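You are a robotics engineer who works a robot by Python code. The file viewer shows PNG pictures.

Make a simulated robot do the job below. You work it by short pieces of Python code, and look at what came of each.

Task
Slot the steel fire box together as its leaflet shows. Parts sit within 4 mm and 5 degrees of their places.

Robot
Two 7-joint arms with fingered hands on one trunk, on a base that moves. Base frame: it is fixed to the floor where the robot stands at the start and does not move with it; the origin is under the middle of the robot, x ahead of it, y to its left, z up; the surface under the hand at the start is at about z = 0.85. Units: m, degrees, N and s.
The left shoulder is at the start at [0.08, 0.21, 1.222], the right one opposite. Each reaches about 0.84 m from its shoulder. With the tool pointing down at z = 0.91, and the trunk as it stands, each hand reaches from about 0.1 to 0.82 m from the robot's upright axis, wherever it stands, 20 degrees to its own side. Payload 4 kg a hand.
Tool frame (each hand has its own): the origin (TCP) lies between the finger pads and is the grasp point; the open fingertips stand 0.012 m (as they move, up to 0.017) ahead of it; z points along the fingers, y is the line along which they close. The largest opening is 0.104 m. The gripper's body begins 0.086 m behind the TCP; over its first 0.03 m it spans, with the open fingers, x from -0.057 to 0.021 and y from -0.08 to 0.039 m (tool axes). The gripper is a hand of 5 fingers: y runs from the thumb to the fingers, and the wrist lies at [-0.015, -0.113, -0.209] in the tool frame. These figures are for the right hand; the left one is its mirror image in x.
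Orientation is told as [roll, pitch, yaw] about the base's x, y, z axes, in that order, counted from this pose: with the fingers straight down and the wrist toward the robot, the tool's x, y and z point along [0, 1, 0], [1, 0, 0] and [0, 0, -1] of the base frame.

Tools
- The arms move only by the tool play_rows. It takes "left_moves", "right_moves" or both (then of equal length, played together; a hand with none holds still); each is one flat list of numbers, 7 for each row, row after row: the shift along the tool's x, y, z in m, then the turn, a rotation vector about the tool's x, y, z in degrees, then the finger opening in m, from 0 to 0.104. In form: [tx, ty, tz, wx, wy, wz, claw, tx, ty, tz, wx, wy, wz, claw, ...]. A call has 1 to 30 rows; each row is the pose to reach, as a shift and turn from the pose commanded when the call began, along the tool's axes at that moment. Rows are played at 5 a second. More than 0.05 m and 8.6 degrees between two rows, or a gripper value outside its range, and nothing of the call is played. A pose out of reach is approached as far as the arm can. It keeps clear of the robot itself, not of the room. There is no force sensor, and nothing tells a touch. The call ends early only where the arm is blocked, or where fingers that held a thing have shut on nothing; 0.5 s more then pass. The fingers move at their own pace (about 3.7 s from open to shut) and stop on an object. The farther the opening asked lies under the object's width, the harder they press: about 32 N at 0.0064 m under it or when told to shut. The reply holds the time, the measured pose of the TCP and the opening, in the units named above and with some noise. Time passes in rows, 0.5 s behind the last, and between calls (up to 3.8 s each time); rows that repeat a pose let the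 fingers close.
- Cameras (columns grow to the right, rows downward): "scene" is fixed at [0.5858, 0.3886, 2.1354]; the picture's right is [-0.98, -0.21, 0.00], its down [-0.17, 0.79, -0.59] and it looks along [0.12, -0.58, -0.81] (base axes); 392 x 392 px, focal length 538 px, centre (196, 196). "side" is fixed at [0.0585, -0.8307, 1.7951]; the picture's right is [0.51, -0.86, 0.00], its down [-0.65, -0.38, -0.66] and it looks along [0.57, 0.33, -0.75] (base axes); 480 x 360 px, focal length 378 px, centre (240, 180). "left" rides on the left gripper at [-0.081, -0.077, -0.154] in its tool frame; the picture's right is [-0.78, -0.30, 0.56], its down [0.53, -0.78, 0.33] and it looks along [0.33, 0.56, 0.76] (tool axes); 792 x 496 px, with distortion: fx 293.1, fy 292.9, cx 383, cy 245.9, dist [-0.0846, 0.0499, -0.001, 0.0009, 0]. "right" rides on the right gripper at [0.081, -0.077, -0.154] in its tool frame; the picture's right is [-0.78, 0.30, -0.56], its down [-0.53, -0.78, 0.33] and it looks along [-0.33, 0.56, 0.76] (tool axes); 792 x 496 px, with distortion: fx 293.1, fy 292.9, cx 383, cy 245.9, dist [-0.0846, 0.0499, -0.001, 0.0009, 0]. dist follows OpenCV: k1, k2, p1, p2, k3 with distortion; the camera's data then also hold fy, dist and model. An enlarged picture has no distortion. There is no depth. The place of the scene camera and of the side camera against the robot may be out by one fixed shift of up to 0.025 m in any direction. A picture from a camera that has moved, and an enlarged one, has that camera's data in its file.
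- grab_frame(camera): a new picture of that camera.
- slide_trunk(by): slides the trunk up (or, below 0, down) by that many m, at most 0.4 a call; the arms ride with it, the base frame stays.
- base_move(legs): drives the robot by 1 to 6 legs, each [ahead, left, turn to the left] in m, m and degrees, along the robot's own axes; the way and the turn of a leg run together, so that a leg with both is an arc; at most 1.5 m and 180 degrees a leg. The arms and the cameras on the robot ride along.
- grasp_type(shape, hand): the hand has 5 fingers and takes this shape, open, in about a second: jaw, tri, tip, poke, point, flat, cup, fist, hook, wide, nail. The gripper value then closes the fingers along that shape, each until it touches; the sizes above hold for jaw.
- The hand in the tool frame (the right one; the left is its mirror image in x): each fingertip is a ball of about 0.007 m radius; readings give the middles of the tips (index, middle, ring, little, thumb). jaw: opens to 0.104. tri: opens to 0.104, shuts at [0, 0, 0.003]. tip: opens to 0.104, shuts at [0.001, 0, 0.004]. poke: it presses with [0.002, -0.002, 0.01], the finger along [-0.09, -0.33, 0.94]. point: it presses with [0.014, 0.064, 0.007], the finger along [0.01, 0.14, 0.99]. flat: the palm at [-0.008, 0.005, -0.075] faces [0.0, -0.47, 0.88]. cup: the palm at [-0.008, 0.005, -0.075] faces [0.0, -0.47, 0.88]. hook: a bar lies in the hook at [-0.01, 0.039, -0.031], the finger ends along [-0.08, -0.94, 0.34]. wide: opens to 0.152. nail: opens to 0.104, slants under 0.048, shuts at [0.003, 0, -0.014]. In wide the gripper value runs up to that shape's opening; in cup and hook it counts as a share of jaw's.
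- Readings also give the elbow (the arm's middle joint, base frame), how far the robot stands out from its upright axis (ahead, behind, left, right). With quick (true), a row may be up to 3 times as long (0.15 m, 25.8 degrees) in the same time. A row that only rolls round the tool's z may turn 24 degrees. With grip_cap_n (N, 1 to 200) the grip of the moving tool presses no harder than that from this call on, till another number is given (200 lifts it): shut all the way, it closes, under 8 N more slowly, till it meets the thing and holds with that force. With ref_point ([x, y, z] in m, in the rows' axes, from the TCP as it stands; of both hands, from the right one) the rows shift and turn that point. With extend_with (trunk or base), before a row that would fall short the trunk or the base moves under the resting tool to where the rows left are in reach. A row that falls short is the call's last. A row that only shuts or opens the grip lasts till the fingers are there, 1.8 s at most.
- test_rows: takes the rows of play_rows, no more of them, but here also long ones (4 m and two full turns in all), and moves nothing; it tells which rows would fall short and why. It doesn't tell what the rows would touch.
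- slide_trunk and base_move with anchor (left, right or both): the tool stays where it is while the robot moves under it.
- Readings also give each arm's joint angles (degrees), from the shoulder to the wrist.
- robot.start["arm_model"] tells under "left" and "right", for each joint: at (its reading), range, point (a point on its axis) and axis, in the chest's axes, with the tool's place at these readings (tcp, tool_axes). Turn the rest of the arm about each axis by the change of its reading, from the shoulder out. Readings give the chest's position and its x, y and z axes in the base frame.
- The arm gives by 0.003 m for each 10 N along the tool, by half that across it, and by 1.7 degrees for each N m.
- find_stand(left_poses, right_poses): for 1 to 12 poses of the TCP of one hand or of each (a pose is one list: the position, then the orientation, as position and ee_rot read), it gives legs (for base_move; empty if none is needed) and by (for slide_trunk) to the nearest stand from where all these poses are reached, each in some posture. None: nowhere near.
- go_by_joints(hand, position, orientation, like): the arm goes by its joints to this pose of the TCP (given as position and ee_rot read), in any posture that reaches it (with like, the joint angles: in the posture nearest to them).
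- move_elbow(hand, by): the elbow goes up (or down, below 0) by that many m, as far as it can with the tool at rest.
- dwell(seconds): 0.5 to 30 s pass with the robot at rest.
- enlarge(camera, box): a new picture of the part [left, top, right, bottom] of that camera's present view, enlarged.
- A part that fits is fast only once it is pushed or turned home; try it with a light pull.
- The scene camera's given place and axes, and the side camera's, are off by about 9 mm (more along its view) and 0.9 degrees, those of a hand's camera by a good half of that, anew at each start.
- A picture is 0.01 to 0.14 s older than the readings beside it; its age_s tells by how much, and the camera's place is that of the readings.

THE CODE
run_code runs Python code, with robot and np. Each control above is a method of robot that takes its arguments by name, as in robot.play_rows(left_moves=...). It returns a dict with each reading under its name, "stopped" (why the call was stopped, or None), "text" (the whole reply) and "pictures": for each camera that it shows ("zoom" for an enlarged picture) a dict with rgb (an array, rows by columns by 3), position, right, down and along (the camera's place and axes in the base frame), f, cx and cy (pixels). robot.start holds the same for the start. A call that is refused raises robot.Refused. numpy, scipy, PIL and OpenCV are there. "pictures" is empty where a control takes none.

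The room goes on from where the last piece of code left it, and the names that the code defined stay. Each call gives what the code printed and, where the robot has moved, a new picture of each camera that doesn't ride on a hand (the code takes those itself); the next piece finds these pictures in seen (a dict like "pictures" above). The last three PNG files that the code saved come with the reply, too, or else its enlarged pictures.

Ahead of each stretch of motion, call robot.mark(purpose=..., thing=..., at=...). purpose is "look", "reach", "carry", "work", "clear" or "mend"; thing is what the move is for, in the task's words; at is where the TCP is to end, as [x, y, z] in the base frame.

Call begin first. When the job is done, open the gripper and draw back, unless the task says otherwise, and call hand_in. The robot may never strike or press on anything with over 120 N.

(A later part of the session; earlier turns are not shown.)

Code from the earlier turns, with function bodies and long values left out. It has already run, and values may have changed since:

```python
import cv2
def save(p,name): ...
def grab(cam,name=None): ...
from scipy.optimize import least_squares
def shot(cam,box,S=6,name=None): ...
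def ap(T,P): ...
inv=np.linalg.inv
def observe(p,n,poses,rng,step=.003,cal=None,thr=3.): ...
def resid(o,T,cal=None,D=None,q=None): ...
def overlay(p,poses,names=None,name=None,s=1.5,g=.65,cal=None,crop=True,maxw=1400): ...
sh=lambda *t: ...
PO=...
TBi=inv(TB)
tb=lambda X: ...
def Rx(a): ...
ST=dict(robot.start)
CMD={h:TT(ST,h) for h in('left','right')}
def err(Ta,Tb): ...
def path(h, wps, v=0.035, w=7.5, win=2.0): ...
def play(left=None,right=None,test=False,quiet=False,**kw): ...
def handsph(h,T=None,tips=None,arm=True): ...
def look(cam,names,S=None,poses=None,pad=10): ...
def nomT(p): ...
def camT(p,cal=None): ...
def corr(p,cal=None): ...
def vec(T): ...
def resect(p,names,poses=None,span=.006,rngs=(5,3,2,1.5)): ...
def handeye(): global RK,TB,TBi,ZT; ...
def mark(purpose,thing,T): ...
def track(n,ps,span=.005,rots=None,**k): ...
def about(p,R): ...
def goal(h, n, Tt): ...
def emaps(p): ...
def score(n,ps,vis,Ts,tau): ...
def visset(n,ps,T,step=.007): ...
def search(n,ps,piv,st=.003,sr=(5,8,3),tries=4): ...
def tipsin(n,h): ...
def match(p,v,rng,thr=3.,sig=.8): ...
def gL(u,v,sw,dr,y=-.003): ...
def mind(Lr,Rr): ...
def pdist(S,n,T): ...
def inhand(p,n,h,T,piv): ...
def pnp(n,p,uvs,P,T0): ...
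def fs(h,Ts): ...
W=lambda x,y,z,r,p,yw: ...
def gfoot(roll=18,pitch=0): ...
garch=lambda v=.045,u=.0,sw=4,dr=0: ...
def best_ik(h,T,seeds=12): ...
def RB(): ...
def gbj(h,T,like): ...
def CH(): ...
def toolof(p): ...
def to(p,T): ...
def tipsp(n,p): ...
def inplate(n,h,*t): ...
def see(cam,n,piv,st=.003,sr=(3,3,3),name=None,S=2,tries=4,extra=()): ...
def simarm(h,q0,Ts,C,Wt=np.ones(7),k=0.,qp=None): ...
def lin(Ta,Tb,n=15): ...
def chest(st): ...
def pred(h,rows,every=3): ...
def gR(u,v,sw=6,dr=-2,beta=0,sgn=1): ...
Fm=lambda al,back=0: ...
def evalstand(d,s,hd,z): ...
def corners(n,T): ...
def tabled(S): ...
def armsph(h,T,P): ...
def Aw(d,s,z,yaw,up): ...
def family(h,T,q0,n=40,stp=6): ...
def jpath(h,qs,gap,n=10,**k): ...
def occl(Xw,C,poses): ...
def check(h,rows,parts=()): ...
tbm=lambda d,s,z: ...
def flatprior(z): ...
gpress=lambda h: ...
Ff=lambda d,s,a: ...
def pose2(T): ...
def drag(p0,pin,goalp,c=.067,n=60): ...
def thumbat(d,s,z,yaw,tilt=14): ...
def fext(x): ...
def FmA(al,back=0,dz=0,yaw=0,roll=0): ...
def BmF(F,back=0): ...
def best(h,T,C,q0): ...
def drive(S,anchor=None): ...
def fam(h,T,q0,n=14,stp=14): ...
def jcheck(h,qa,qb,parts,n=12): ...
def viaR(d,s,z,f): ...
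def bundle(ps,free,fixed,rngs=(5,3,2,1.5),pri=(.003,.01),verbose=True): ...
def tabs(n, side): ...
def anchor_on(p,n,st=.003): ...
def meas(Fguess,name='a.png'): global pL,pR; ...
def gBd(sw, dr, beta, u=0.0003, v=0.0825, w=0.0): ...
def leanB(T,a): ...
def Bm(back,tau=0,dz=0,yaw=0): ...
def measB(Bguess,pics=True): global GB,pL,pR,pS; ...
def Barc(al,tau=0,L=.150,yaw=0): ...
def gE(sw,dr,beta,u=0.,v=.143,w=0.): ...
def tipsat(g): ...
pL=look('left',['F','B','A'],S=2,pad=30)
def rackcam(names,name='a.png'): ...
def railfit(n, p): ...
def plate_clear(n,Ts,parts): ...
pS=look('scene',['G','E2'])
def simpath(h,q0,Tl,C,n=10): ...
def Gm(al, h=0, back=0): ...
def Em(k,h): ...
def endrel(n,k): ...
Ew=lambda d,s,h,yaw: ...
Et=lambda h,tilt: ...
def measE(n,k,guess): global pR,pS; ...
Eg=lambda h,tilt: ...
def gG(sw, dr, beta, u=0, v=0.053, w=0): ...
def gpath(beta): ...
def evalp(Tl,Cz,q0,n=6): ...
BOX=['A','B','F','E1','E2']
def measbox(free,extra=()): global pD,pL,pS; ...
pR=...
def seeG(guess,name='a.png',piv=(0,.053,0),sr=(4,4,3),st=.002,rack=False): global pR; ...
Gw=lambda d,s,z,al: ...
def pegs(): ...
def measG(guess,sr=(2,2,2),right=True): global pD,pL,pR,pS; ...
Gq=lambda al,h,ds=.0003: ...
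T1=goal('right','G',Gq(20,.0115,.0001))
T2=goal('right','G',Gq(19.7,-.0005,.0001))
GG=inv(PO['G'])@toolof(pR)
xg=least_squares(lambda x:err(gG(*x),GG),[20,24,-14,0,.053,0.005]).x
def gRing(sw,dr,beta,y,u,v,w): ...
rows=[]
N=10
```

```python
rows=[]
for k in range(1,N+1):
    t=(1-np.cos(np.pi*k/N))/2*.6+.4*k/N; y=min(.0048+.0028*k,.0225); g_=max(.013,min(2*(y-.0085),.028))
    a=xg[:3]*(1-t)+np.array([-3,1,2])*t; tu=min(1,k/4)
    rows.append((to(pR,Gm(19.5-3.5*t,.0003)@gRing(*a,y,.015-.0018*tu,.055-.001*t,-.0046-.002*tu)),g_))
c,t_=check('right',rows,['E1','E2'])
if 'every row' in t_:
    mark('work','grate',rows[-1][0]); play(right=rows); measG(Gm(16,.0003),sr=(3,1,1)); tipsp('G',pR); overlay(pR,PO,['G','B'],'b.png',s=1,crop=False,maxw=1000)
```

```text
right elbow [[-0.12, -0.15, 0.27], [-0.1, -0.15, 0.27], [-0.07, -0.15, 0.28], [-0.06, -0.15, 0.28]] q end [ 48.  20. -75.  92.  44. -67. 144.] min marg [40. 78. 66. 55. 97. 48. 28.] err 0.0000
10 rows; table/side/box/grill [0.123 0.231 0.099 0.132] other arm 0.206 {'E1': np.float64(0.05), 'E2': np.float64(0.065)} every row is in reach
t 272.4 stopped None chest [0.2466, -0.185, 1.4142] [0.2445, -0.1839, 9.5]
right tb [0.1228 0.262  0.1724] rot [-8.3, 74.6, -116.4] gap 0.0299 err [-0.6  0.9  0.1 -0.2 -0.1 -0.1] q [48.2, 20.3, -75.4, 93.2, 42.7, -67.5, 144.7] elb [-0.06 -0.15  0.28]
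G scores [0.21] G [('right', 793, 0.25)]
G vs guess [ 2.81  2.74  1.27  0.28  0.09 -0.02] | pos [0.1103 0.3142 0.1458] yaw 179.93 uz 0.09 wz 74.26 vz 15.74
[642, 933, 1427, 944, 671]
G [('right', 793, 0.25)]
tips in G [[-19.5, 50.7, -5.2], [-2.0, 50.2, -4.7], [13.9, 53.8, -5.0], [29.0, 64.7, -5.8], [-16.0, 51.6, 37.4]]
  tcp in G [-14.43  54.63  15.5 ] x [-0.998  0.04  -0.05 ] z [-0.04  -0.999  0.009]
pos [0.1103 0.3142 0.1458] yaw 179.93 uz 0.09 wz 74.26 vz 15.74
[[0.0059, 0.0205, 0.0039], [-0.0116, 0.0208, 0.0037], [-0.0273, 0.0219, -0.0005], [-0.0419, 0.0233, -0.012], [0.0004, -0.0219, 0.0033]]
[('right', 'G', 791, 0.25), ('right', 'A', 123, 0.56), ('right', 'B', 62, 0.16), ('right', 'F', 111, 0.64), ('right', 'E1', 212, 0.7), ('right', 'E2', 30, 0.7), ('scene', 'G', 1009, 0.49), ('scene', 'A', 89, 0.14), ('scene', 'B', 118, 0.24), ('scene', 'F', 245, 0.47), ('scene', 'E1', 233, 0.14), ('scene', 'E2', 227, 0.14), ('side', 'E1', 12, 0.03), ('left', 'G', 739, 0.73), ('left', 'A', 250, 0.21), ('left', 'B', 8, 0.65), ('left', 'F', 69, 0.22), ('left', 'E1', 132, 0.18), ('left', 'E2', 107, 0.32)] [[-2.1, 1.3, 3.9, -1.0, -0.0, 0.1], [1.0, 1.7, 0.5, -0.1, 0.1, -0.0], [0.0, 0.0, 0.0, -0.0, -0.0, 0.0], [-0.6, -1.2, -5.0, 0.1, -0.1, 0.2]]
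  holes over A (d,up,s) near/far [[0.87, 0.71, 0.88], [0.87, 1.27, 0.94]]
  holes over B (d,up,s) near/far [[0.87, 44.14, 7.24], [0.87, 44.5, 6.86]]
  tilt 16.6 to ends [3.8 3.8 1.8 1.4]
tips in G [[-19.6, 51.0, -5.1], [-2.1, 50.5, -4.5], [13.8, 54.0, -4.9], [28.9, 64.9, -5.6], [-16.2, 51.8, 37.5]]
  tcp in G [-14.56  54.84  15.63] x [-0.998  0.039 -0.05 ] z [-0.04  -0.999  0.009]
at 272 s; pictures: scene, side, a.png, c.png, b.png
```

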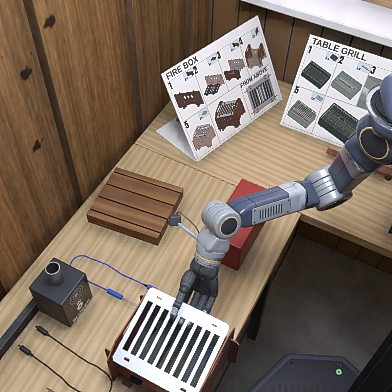

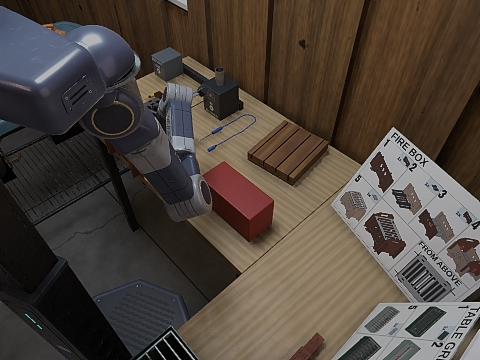

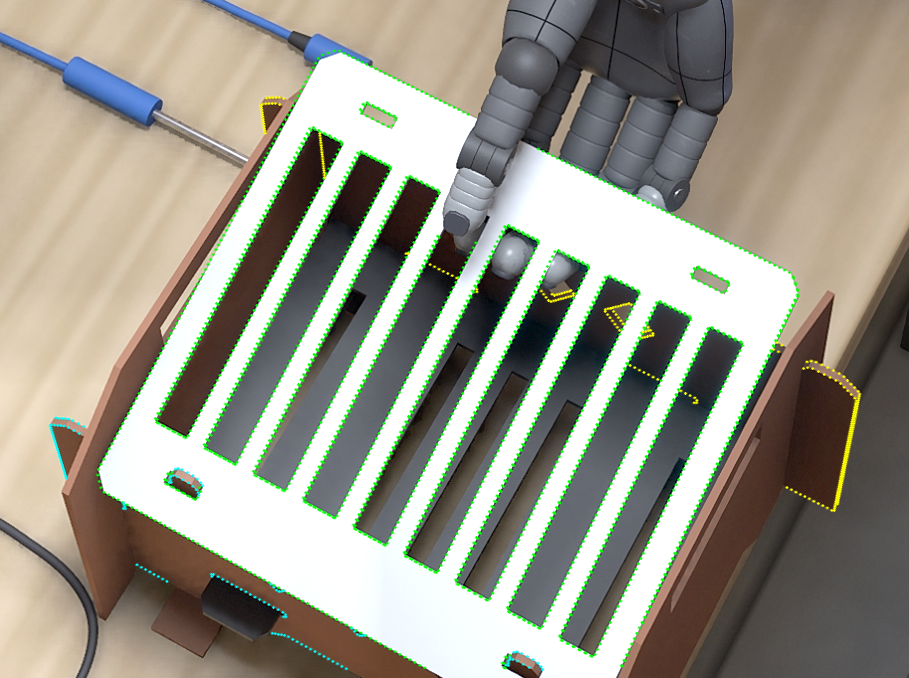

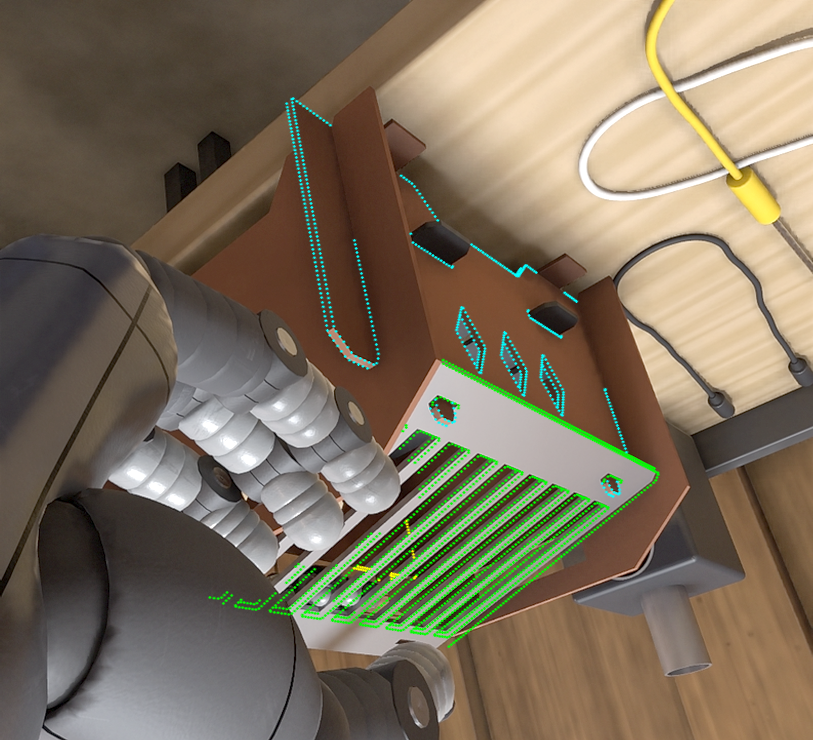

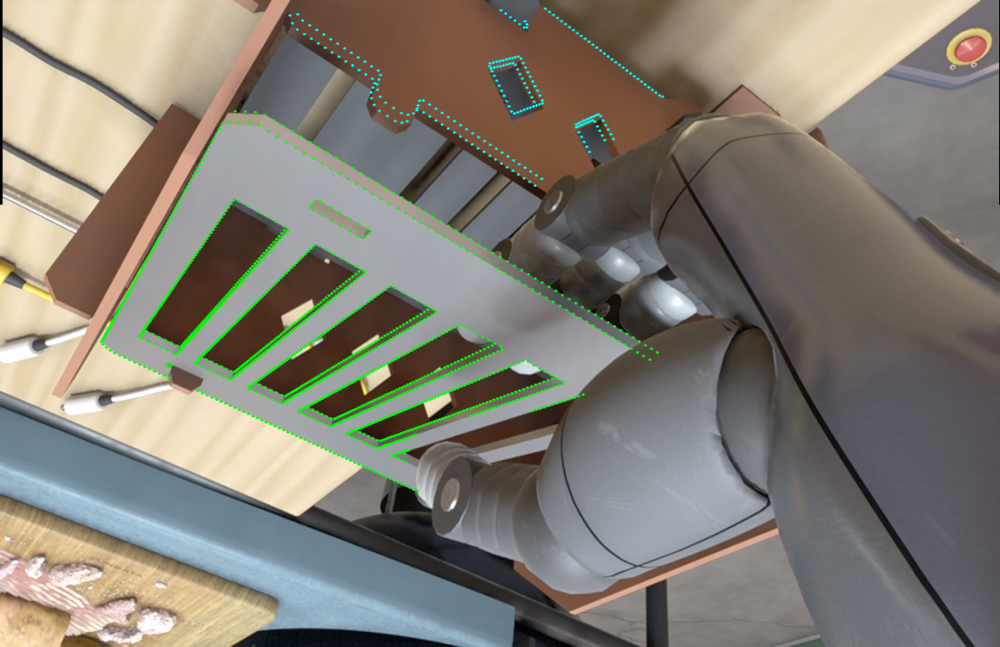

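```python
def refit(al,dd=.0005):
    X=inv(camT(pR))@PO['G']; best=None
    for a in np.arange(al-1.2,al+1.21,.2):
        T=tbm(dd,0,0)@Gm(a,.0015*np.sin(np.radians(max(a,0)))); po=dict(PO); po['G']=T; pR['fix']=T@inv(X)
        ob=[observe(pR,n,po,4) for n in('B','E1','A')]; sc=sum((abs(resid(o,po[o['name']])/o['w'])<2.5).sum() for o in ob if len(o['w']))
        if best is None or sc>best[0]: best=(sc,a,T)
    print(best[:2]); PO['G']=best[2]; pR['fix']=best[2]@inv(X)
    for p in(pS,pL): p['fix']=p['nom']; bundle([p],[],['A','E1','E2','B'],rngs=(12,8,5,3,2),verbose=False)
    bundle([pR,pS,pL],['G'],['A','B','E1'],rngs=(5,3,2,1.5)); pegs(); tipsp('G',pR); overlay(pR,PO,['G','B'],'b.png',s=1,crop=False,maxw=1000); overlay(pL,PO,['G','A'],'c.png',s=1,crop=False,maxw=1000)
refit(15.7)
def gMid(sw,dr,beta,v,w,u=-.002,y=.0208):
    T=gR(0,0,sw,dr,beta,sgn=-1); T[:3,3]=0; return sh(u,v,w)@T@sh(.0113,-y,-.0038)
KP=[(14.5,(-7,1,2,.052,-.0072)),(12.5,(-7,0,2,.062,-.0072)),(10.5,(0,0,3,.072,-.0062)),(8,(2,-2,3,.0855,-.0062)),(0,(2,-6,3,.0862,-.0062)),(0,(2,-6,3,.088,-.012))]
tp=np.array(ST['right_fingertips'])
for al,a in KP:
    T=Gm(al)@gMid(*a); print(al,np.round(ap(gMid(*a),tp)*1000).tolist(),[round(float(pdist(handsph('right',T,tp,arm=False),n,PO[n])),4) for n in('B','E1','E2')])
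check('right',path('right',[(to(pR,Gm(al)@gMid(*a)),None,.005) for al,a in KP]))
```

```text
(np.int64(467), np.float64(15.499999999999996))
[('right', 'G', 801, 0.23), ('right', 'A', 129, 0.28), ('right', 'B', 156, 0.32), ('right', 'E1', 215, 0.34), ('scene', 'G', 1000, 0.25), ('scene', 'A', 90, 0.11), ('scene', 'B', 117, 0.17), ('scene', 'E1', 240, 0.11), ('left', 'G', 988, 0.18), ('left', 'A', 249, 0.12), ('left', 'B', 10, 0.26), ('left', 'E1', 144, 0.32)] [[-2.5, -2.5, -2.3, 0.1, -0.1, 0.0], [-0.1, -0.1, 0.1, 0.0, -0.0, -0.0], [-0.1, 0.2, -3.2, 0.1, 0.1, 0.1]]
  holes over A (d,up,s) near/far [[1.13, 0.23, 0.36], [1.13, 0.16, 0.37]]
  holes over B (d,up,s) near/far [[1.27, 40.94, 5.93], [1.26, 40.68, 5.5]]
  tilt 15.6 to ends [4.1 4.2 1.6 1. ]
tips in G [[-19.5, 50.9, -5.2], [-2.0, 50.4, -4.6], [13.9, 54.0, -5.0], [29.0, 64.9, -5.8], [-16.0, 51.7, 37.4]]
  tcp in G [-14.45  54.79  15.55] x [-0.998  0.04  -0.049] z [-0.04  -0.999  0.009]
14.5 [[-19.0, 52.0, -9.0], [-2.0, 52.0, -7.0], [14.0, 56.0, -6.0], [29.0, 67.0, -6.0], [-19.0, 54.0, 34.0]] [0.0097, 0.073, 0.0601]
12.5 [[-19.0, 62.0, -9.0], [-2.0, 62.0, -7.0], [14.0, 66.0, -6.0], [29.0, 77.0, -6.0], [-19.0, 63.0, 34.0]] [0.0095, 0.0734, 0.0608]
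10.5 [[-19.0, 73.0, -6.0], [-2.0, 72.0, -6.0], [14.0, 75.0, -7.0], [29.0, 86.0, -9.0], [-14.0, 73.0, 36.0]] [0.0099, 0.0729, 0.0619]
8 [[-19.0, 86.0, -5.0], [-2.0, 86.0, -6.0], [14.0, 89.0, -8.0], [29.0, 100.0, -9.0], [-12.0, 85.0, 37.0]] [0.0099, 0.0736, 0.0644]
0 [[-19.0, 87.0, -5.0], [-2.0, 86.0, -6.0], [14.0, 90.0, -7.0], [29.0, 101.0, -8.0], [-12.0, 83.0, 37.0]] [0.0004, 0.0736, 0.0642]
0 [[-19.0, 89.0, -11.0], [-2.0, 88.0, -12.0], [14.0, 92.0, -13.0], [29.0, 102.0, -14.0], [-12.0, 85.0, 31.0]] [0.0022, 0.0738, 0.0645]
right elbow [[-0.07, -0.15, 0.28], [-0.09, -0.15, 0.27], [-0.17, -0.1, 0.26], [-0.19, -0.06, 0.27], [-0.2, -0.06, 0.27], [-0.2, -0.06, 0.27]] q end [ 78. -10. -69.  89.  37. -72.  99.] min marg [ 28.  56.  65.  52. 116.  41.  29.] err 0.0000
17 rows; table/side/box/grill [0.087 0.231 0.085 0.13 ] other arm 0.211 {} every row is in reach
at 272 s; pictures: scene, side, b.png, c.png
```

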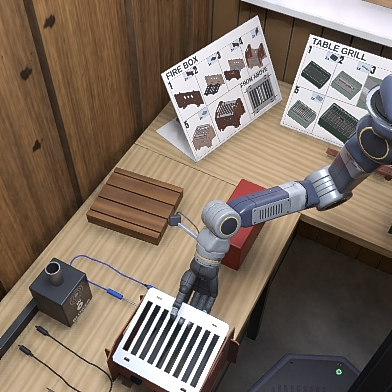

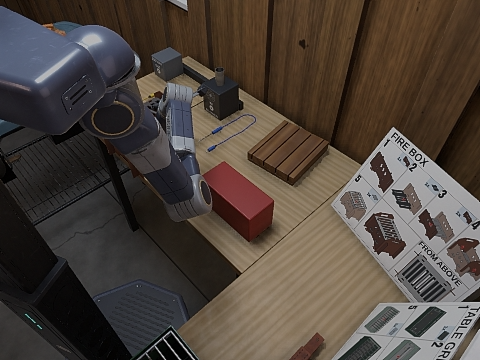

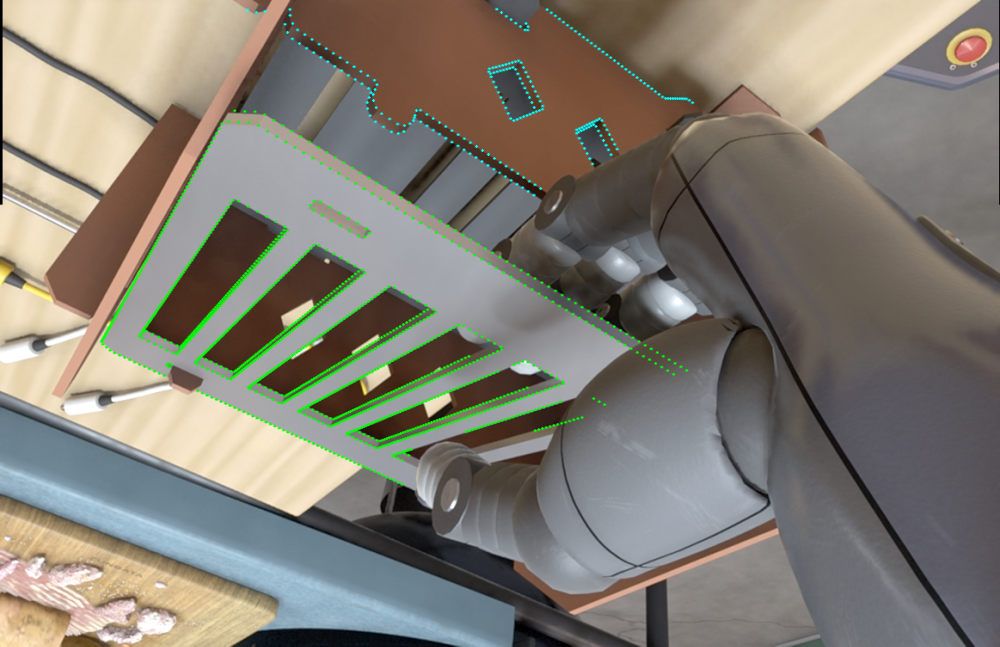

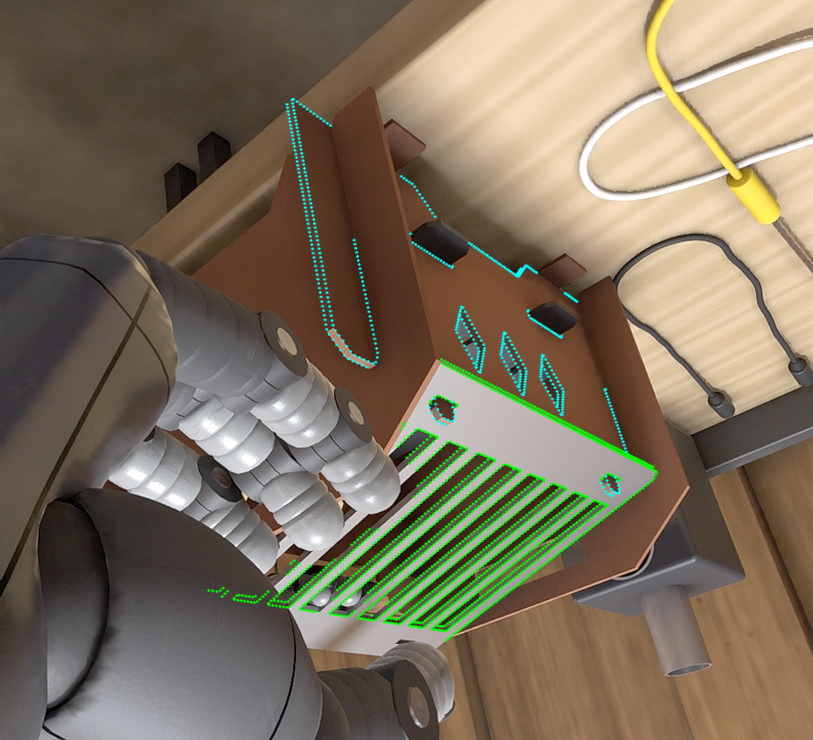

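```python
KP=[(14.5,(-7,1,2,.052,-.0072)),(12.5,(-7,0,2,.062,-.0072)),(10.5,(-1,0,3,.072,-.0062)),(8.3,(0,-2,4,.0845,-.0062)),(6,(0,-3,4,.0852,-.0062))]
rows=path('right',[(to(pR,tbm(.0003,0,0)@Gm(al)@gMid(*a)),None,.004) for al,a in KP],w=2.5); c,t_=check('right',rows,['B'])
if 'every row' in t_:
    mark('work','grate',rows[-1][0]); play(right=rows)
    seeG(Gm(6),name=None,sr=(2,1,1)); pS=look('scene',BOX+['G']); pL=look('left',BOX+['G'],S=3,pad=25)
    for p in(pS,pL): p['nom']=camT(p)
    refit(6)
```

```text
right elbow [[-0.06, -0.15, 0.28], [-0.08, -0.15, 0.28], [-0.13, -0.13, 0.26], [-0.18, -0.08, 0.26], [-0.18, -0.08, 0.26]] q end [ 78.  -6. -76.  94.  35. -74. 111.] min marg [ 29.  60.  65.  52. 116.  41.  29.] err 0.0000
15 rows; table/side/box/grill [0.112 0.231 0.113 0.129] other arm 0.212 {'B': np.float64(0.006)} every row is in reach
t 275.7 stopped None chest [0.2464, -0.1844, 1.4142] [0.2445, -0.1839, 9.5]
right tb [0.1209 0.222  0.154 ] rot [0.8, 80.9, -108.4] gap 0.0287 err [-0.3  1.6 -0.  -0.1  0.2  0.1] q [75.7, -6.2, -73.5, 94.9, 34.3, -74.5, 111.4] elb [-0.18 -0.08  0.26]
G scores [0.23 0.23 0.23 0.23] G [('right', 867, 0.27)]
G vs guess [2.15 1.52 1.14 0.22 0.07 0.15] | pos [0.1097 0.3105 0.1325] yaw -179.91 uz 0.08 wz 84.20 vz 5.80
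[731, 979, 1557, 1146, 823]
G [('right', 868, 0.27)]
tips in G [[-19.2, 84.4, -6.4], [0.1, 84.3, -5.8], [16.0, 87.0, -5.4], [31.5, 97.9, -7.3], [-12.1, 83.2, 36.8]]
  tcp in G [-11.3   87.64  15.16] x [-0.998  0.07  -0.003] z [-0.07  -0.996 -0.054]
pos [0.1097 0.3105 0.1325] yaw -179.91 uz 0.08 wz 84.20 vz 5.80
[[0.0077, 0.0213, 0.0049], [-0.0116, 0.0208, 0.0037], [-0.0272, 0.0207, -0.0002], [-0.0419, 0.0233, -0.012], [0.0004, -0.0219, 0.0033]]
(np.int64(370), np.float64(6.800000000000002))
[('right', 'G', 836, 0.23), ('right', 'A', 114, 0.26), ('right', 'B', 138, 0.22), ('right', 'E1', 203, 0.18), ('scene', 'G', 1009, 0.25), ('scene', 'A', 95, 0.13), ('scene', 'B', 147, 0.2), ('scene', 'E1', 300, 0.11), ('left', 'G', 995, 0.17), ('left', 'A', 239, 0.15), ('left', 'B', 16, 0.25), ('left', 'E1', 159, 0.3)] [[-1.7, -1.7, -1.7, 0.0, -0.0, -0.0], [0.7, 0.2, 0.3, -0.0, 0.0, -0.0], [-0.2, 0.3, -3.1, 0.1, 0.0, 0.1]]
  holes over A (d,up,s) near/far [[1.03, 0.07, -0.6], [1.03, -0.03, -0.33]]
  holes over B (d,up,s) near/far [[1.37, 15.61, 0.24], [1.37, 15.33, 0.06]]
  tilt 5.8 to ends [3.9 4.4 1.7 1.1]
tips in G [[-19.2, 84.4, -6.5], [0.2, 84.2, -5.8], [16.0, 87.0, -5.5], [31.5, 97.8, -7.4], [-12.0, 83.1, 36.8]]
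  tcp in G [-11.28  87.56  15.09] x [-0.998  0.07  -0.003] z [-0.069 -0.996 -0.054]
at 276 s; pictures: scene, side, b.png, c.png
```

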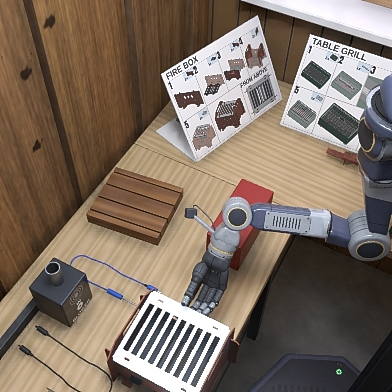

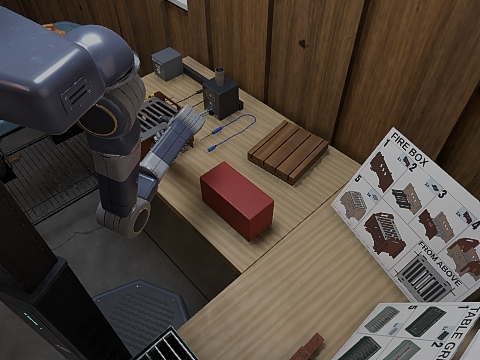

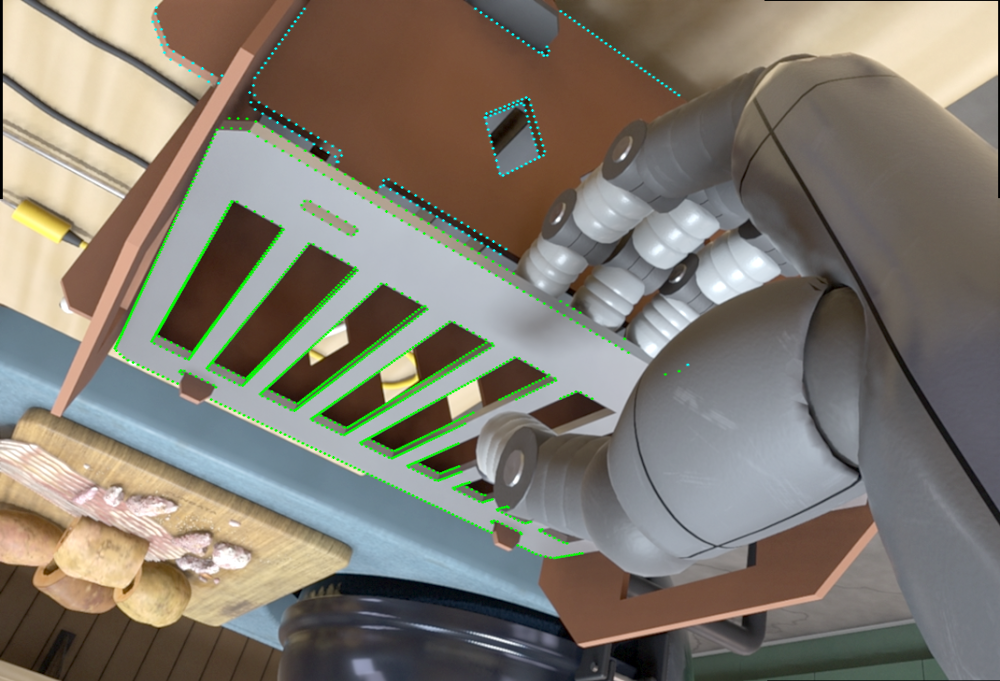

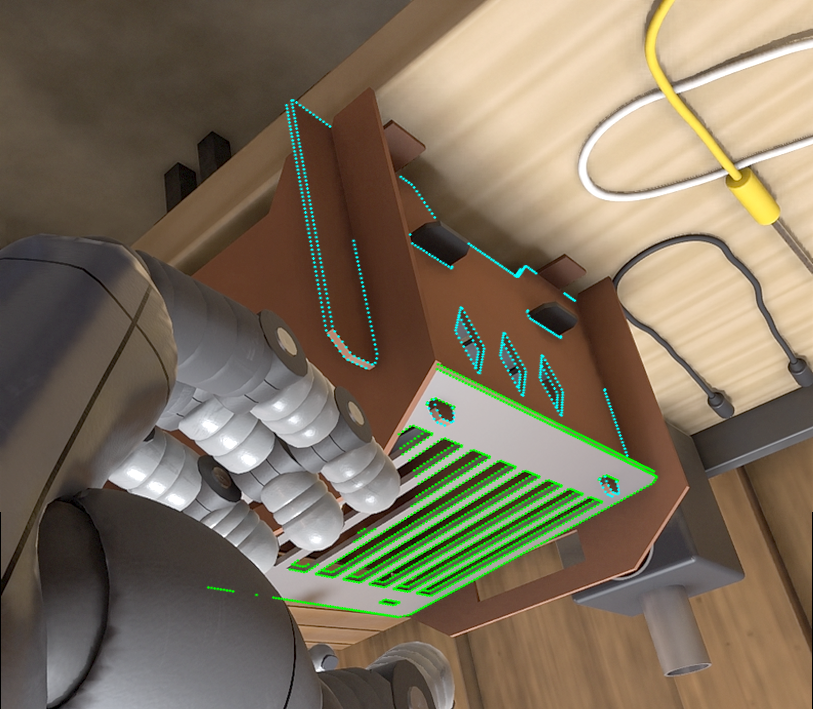

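```python
Gk=PO['G'].copy(); R0_=CMD['right']
def hinge(da,dv=0,dw=0,du=0): return Gk@about((0,-.075,0),Rx(-da))@sh(du,dv,dw)@inv(Gk)@R0_
wp=[(hinge(2.4,0,0,.0006),None,.002),(hinge(5.6,.0015,0,.0008),None,.0025),(hinge(5.8,.005,-.006,.0008),None,.004)]
print([np.round(tb(T[:3,3])[0],4) for T,_,_ in wp]); rows=path('right',wp,w=2.5,win=1.5); c,t_=check('right',rows,['B'])
if 'every row' in t_ and tb(wp[1][0][:3,3])[0][2]<tb(R0_[:3,3])[0][2]:
    mark('work','grate',rows[-1][0]); play(right=rows)
    seeG(Gm(0),name=None,sr=(3,1,1),piv=(0,-.075,0)); pS=look('scene',BOX+['G']); pL=look('left',BOX+['G'],S=3,pad=25)
    for p in(pS,pL): p['nom']=camT(p)
    refit(np.degrees(np.arcsin((TBi@PO['G'])[2,1]))); overlay(pS,PO,['G','A','B'],'a.png',s=1)
```

```text
[array([0.1206, 0.2193, 0.1471]), array([0.1204, 0.2167, 0.1379]), array([0.1204, 0.2132, 0.1314])]
right elbow [[-0.18, -0.08, 0.26], [-0.19, -0.07, 0.27], [-0.2, -0.06, 0.27], [-0.2, -0.06, 0.27]] q end [ 77. -10. -65.  88.  40. -73.  97.] min marg [ 30.  56.  73.  53. 124.  41.  61.] err 0.0000
11 rows; table/side/box/grill [0.086 0.26  0.075 0.153] other arm 0.208 {'B': np.float64(0.002)} every row is in reach
t 278.9 stopped None chest [0.245, -0.1842, 1.4146] [0.2445, -0.1839, 9.5]
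right tb [0.1208 0.2135 0.132 ] rot [-7.7, 86.8, -117.0] gap 0.0294 err [0.4 0.3 0.6 0.  0.3 0. ] q [75.9, -10.4, -64.5, 88.7, 40.2, -73.0, 97.5] elb [-0.2  -0.06  0.27]
G scores [0.23 0.23 0.23 0.23] G [('right', 904, 0.24)]
G vs guess [ 2.86  0.59  1.78  0.04  0.07 -0.21] | pos [0.1104 0.3092 0.1253] yaw 179.74 uz 0.07 wz 89.92 vz -0.02
[868, 1047, 1592, 1328, 709]
G [('right', 904, 0.25)]
tips in G [[-17.8, 91.3, -11.2], [-0.7, 90.1, -11.0], [15.2, 91.5, -11.4], [30.6, 103.9, -12.5], [-13.1, 89.0, 31.6]]
  tcp in G [-12.24  93.44   9.9 ] x [-0.998  0.066 -0.006] z [-0.066 -0.996 -0.054]
pos [0.1104 0.3092 0.1253] yaw 179.74 uz 0.08 wz 89.92 vz -0.02
[[0.0055, 0.0209, 0.0036], [-0.0116, 0.0208, 0.0037], [-0.0274, 0.0214, 0.0013], [-0.0419, 0.0233, -0.012], [0.0004, -0.0219, 0.0033]]
(np.int64(395), np.float64(-0.4243236940723685))
[('right', 'G', 917, 0.24), ('right', 'A', 84, 0.25), ('right', 'B', 95, 0.22), ('right', 'E1', 215, 0.21), ('scene', 'G', 995, 0.22), ('scene', 'A', 92, 0.1), ('scene', 'B', 140, 0.2), ('scene', 'E1', 311, 0.1), ('left', 'G', 890, 0.15), ('left', 'A', 239, 0.15), ('left', 'B', 12, 0.2), ('left', 'E1', 180, 0.27)] [[-1.9, -0.1, -2.5, 0.0, -0.1, 0.1], [1.0, 0.2, 0.4, -0.0, 0.0, -0.0], [-0.2, 0.3, -3.2, 0.1, 0.0, 0.1]]
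  holes over A (d,up,s) near/far [[0.95, -0.23, -0.38], [0.95, -0.22, -0.62]]
  holes over B (d,up,s) near/far [[0.72, 0.15, -0.3], [0.72, -0.04, -0.98]]
  tilt -0.0 to ends [3.9 3.7 1.7 1.9]
tips in G [[-17.6, 90.9, -11.5], [-0.6, 89.6, -11.2], [15.4, 91.0, -11.6], [30.7, 103.4, -12.7], [-12.9, 88.6, 31.3]]
  tcp in G [-12.09  93.01   9.64] x [-0.998  0.066 -0.007] z [-0.066 -0.996 -0.053]
at 279 s; pictures: scene, side, b.png, c.png, a.png
```

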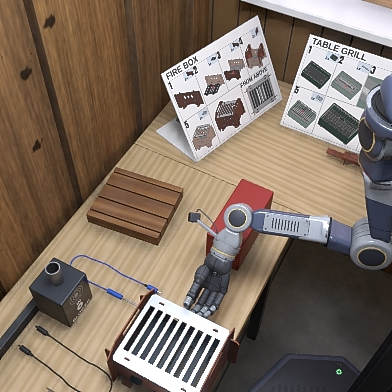

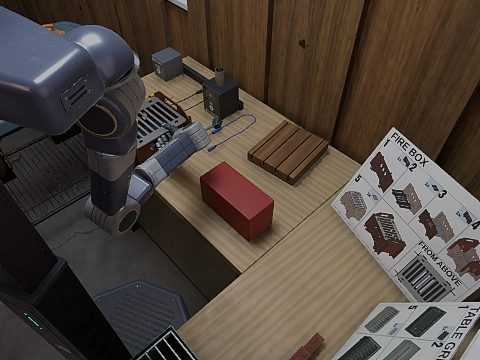

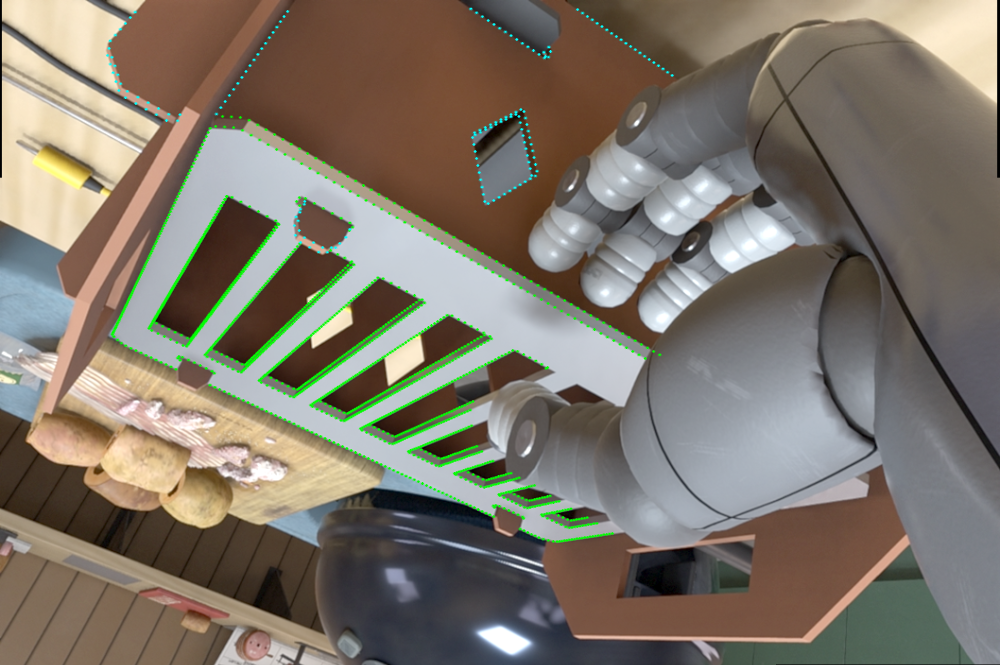

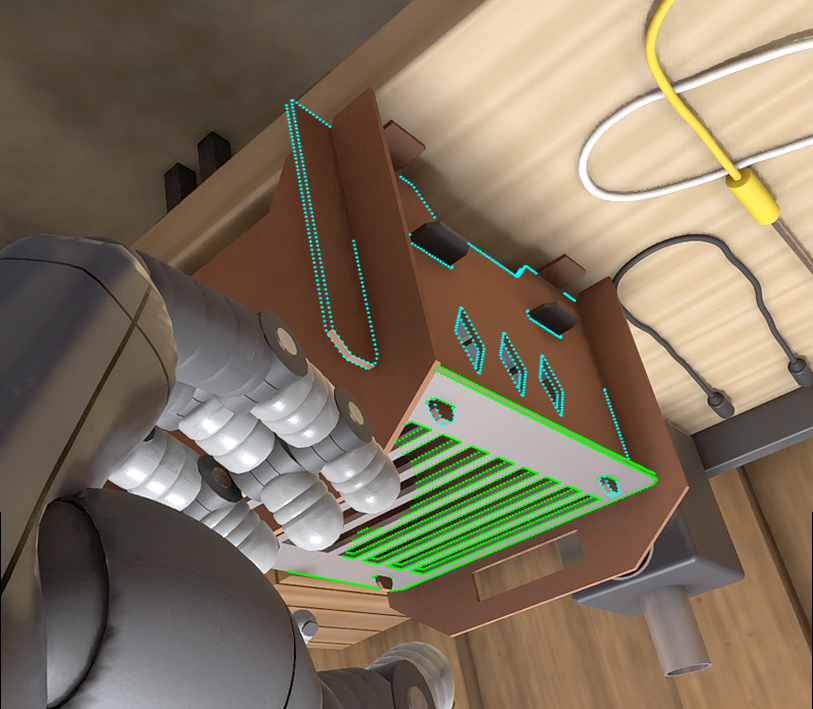

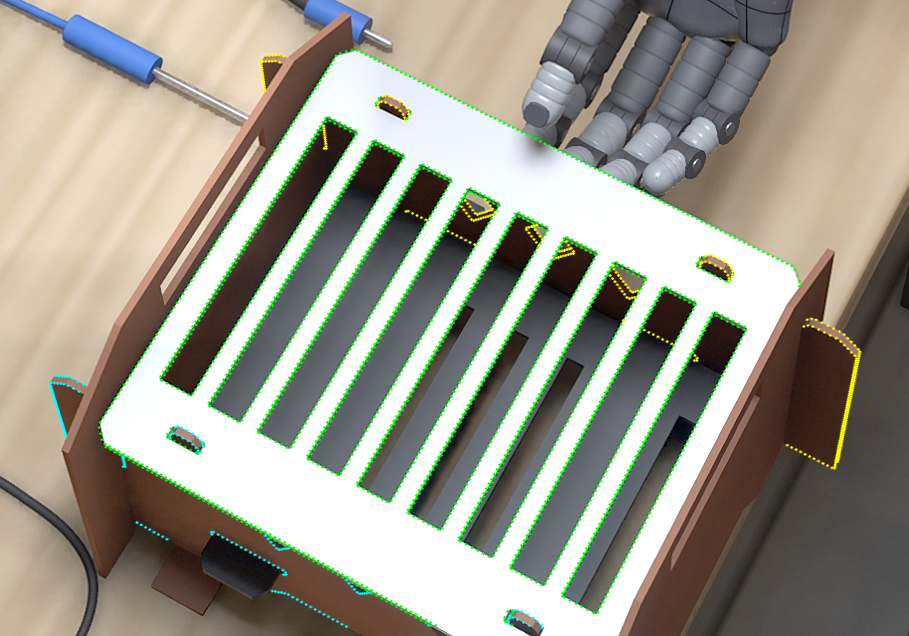

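```python
R0_=CMD['right']; T1=tbm(0,-.035,.002)@R0_; T2=tbm(.01,-.12,.10)@R0_
rows=path('right',[(T1,.035,.015),(T2,.07,.025)]); c,t_=check('right',rows,['B','G','E1','E2'])
rl=path('left',[(tbm(-.03,.03,.03)@CMD['left'],.07,.008)]); c2,t2=check('left',rl,['A','E2'])
if 'every row' in t_ and 'every row' in t2:
    mark('clear','grate',T2); play(right=rows,left=rl)
    ALL=BOX+['G']
    pR=look('right',ALL,S=3,pad=25); pS=look('scene',ALL); pD=look('side',ALL); pL=look('left',ALL,S=3,pad=25)
    for p in(pR,pL): p['nom']=camT(p); p['fix']=tbm(-.001,0,-.0027)@p['nom']
    for p in(pR,pS,pD,pL): bundle([p],[],ALL,rngs=(10,7,5,3,2),verbose=False)
    bundle([pR,pS,pD,pL],['B','F','E1','E2','G'],['A'],rngs=(4,3,2,1.5))
    print('B',np.round(err(TBi@PO['B'],TBi@Barc(0)),2)); print('F',np.round(err(TBi@PO['F'],TBi@FmA(0)),2)); endrel('E1',1); endrel('E2',-1); print('G',np.round(err(TBi@PO['G'],TBi@Gm(0)),2)); pegs()
    overlay(pR,PO,ALL,'a.png',s=1,crop=False,maxw=1100); overlay(pD,PO,ALL,'b.png',s=1.3); overlay(pL,PO,ALL,'c.png',s=1.4,crop=False,maxw=1200)
```

```text
right elbow [[-0.2, -0.06, 0.27], [-0.21, -0.05, 0.27], [-0.18, -0.07, 0.26], [-0.18, -0.07, 0.26]] q end [  81.   -4.  -50.  107.   48. -101.   99.] min marg [ 26.  54.  83.  40. 116.  14.  73.] err 0.0000
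10 rows; table/side/box/grill [0.086 0.264 0.06  0.159] other arm 0.197 {'B': np.float64(0.01), 'G': np.float64(0.003), 'E1': np.float64(0.075), 'E2': np.float64(0.065)} every row is in reach
left elbow [[-0.4, 0.2, 0.29], [-0.39, 0.21, 0.28], [-0.37, 0.22, 0.27], [-0.37, 0.22, 0.27]] q end [  23.  -13.   34.  116.   64. -103.  113.] min marg [ 84.  46. 113.  31. 100.  12.  59.] err 0.0000
9 rows; table/side/box/grill [0.21  0.479 0.427 0.413] other arm 0.207 {'A': np.float64(0.113), 'E2': np.float64(0.098)} every row is in reach
t 282.0 stopped None chest [0.245, -0.1844, 1.4146] [0.2445, -0.1839, 9.5]
left tb [-0.1101  0.4579  0.2594] rot [93.6, 79.3, -110.3] gap 0.0688 err [ 0.2 -2.4  1.   0.  -0.  -0. ] q [23.2, -13.3, 34.5, 116.4, 64.1, -103.5, 112.3] elb [-0.37  0.22  0.27]
right tb [0.1302 0.0948 0.2312] rot [-1.7, 86.9, -110.9] gap 0.0684 err [-0.2  1.7 -0.2  0.1 -0.   0.1] q [78.4, -4.8, -47.8, 107.5, 47.5, -101.4, 99.2] elb [-0.18 -0.07  0.26]
[('right', 'B', 203, 0.14), ('right', 'F', 55, 0.22), ('right', 'E1', 349, 0.31), ('right', 'E2', 144, 0.22), ('right', 'G', 1275, 0.3), ('right', 'A', 144, 0.24), ('scene', 'B', 155, 0.21), ('scene', 'F', 201, 0.16), ('scene', 'E1', 310, 0.11), ('scene', 'E2', 236, 0.11), ('scene', 'G', 987, 0.17), ('scene', 'A', 92, 0.13), ('side', 'B', 141, 0.06), ('side', 'F', 26, 0.24), ('side', 'E1', 218, 0.12), ('side', 'G', 447, 0.14), ('side', 'A', 9, 0.31), ('left', 'B', 20, 0.2), ('left', 'F', 79, 0.14), ('left', 'E1', 184, 0.3), ('left', 'E2', 134, 0.11), ('left', 'G', 1099, 0.16), ('left', 'A', 274, 0.11)] [[-2.5, -1.7, -2.4, -0.0, -0.1, 0.0], [0.7, 0.5, 0.8, -0.0, 0.0, -0.0], [-0.7, 0.8, -0.0, -0.0, -0.0, -0.0], [-1.1, -0.8, -2.8, -0.0, -0.0, 0.0]]
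B [-0.    0.19  0.01 -0.07 -0.02  0.16]
F [ 0.64  0.28 -0.95  0.1  -0.02 -0.22]
   A slot mouth (d,s,z) over side top [   1.2    0.3 -125.2] slot end [  0.7   0.3 -63.2]
   B slot mouth (d,s,z) over side top [   1.1   -0.4 -125.2] slot end [  0.6  -0.3 -63.2]
   [ 1.16  0.06 -3.14 -0.04 -0.48 -0.05]
   A slot mouth (d,s,z) over side top [  -0.4   -0.2 -125.7] slot end [ -0.4  -0.3 -63.7]
   B slot mouth (d,s,z) over side top [  -0.5   -0.3 -125.7] slot end [ -0.5  -0.3 -63.7]
   [-0.42 -0.16 -3.69  0.02 -0.07 -0.06]
G [ 0.69 -0.41 -0.01  0.01 -0.06 -0.1 ]
  holes over A (d,up,s) near/far [[0.82, -0.07, -0.29], [0.82, 0.08, -0.53]]
  holes over B (d,up,s) near/far [[0.61, -0.08, -0.44], [0.61, 0.02, -1.07]]
  tilt 0.0 to ends [3.8 3.7 1.8 2. ]
at 282 s; pictures: scene, side, a.png, b.png, c.png
```

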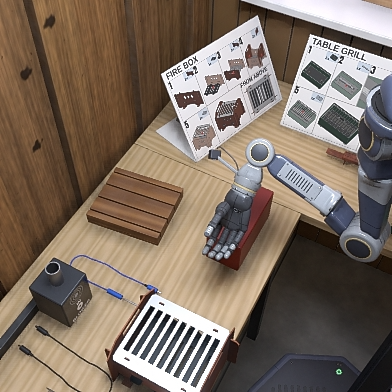

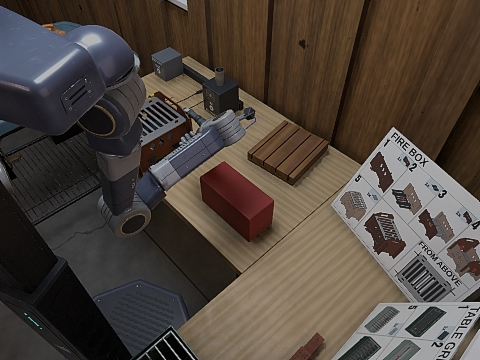

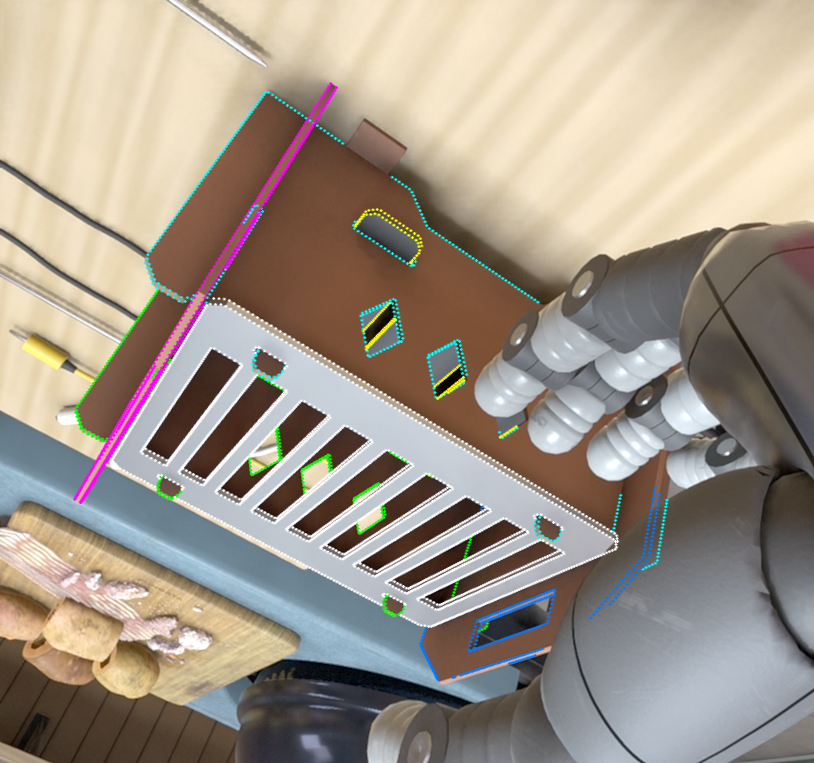

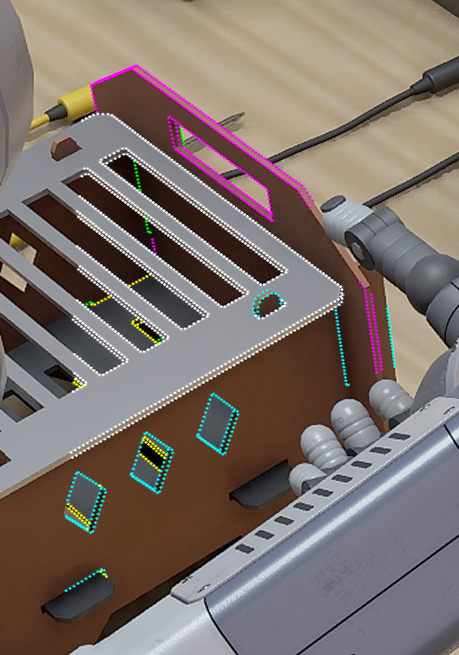

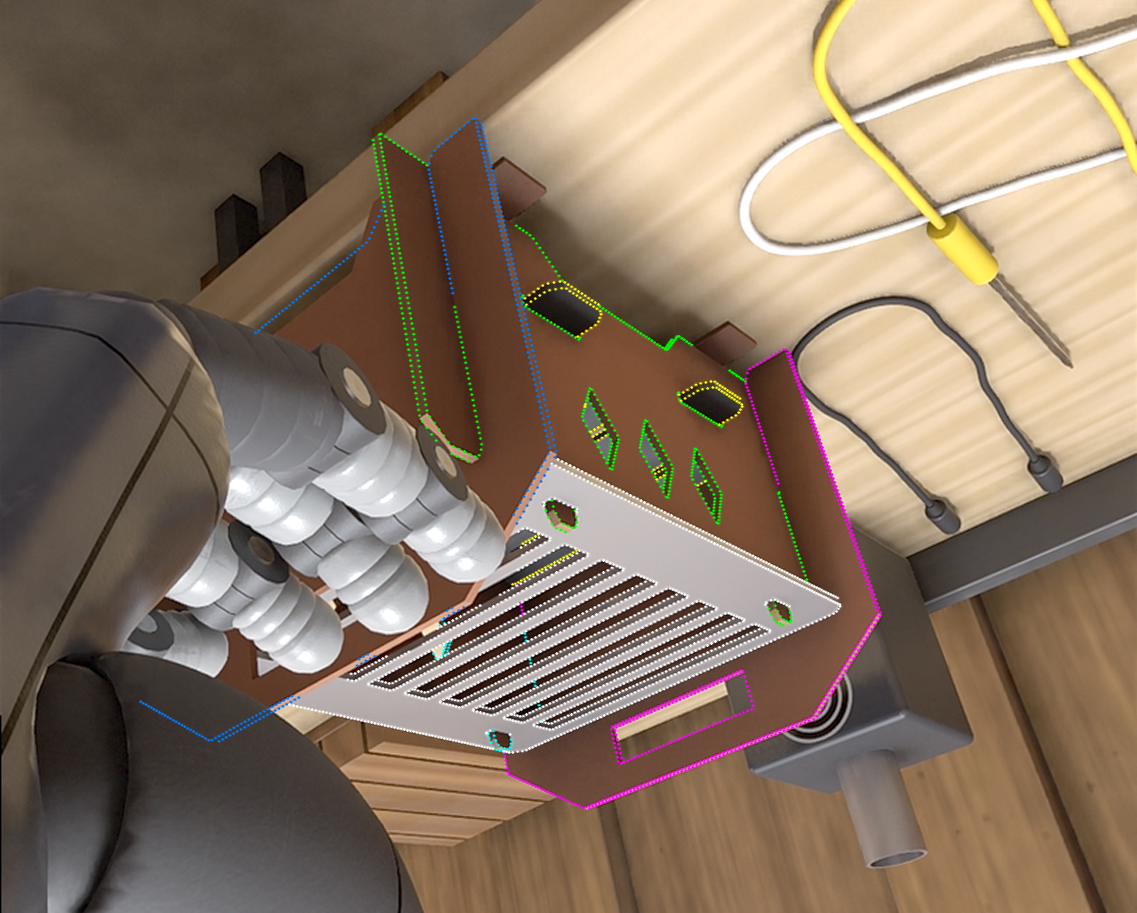

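```python
for cam,nm in(('scene','a.png'),('side','b.png')):
    a=np.asarray(robot.start['pictures'][cam]['rgb']); b=np.asarray(grab(cam)['rgb']); d=np.clip(np.abs(a.astype(int)-b.astype(int))*3,0,255).astype(np.uint8)
    save(cv2.resize(np.hstack([a,b,d]),None,fx=1.3,fy=1.3,interpolation=cv2.INTER_CUBIC),nm)
z=shot('scene',[160,15,295,165],6); z2=shot('scene',[95,280,250,392],6)
h=max(z['rgb'].shape[0],z2['rgb'].shape[0]); padh=lambda im:np.pad(im,((0,h-im.shape[0]),(0,0),(0,0)))
save(np.hstack([padh(z['rgb']),padh(z2['rgb'])]),'c.png')
```

```text
at 282 s; pictures: a.png, b.png, c.png
```

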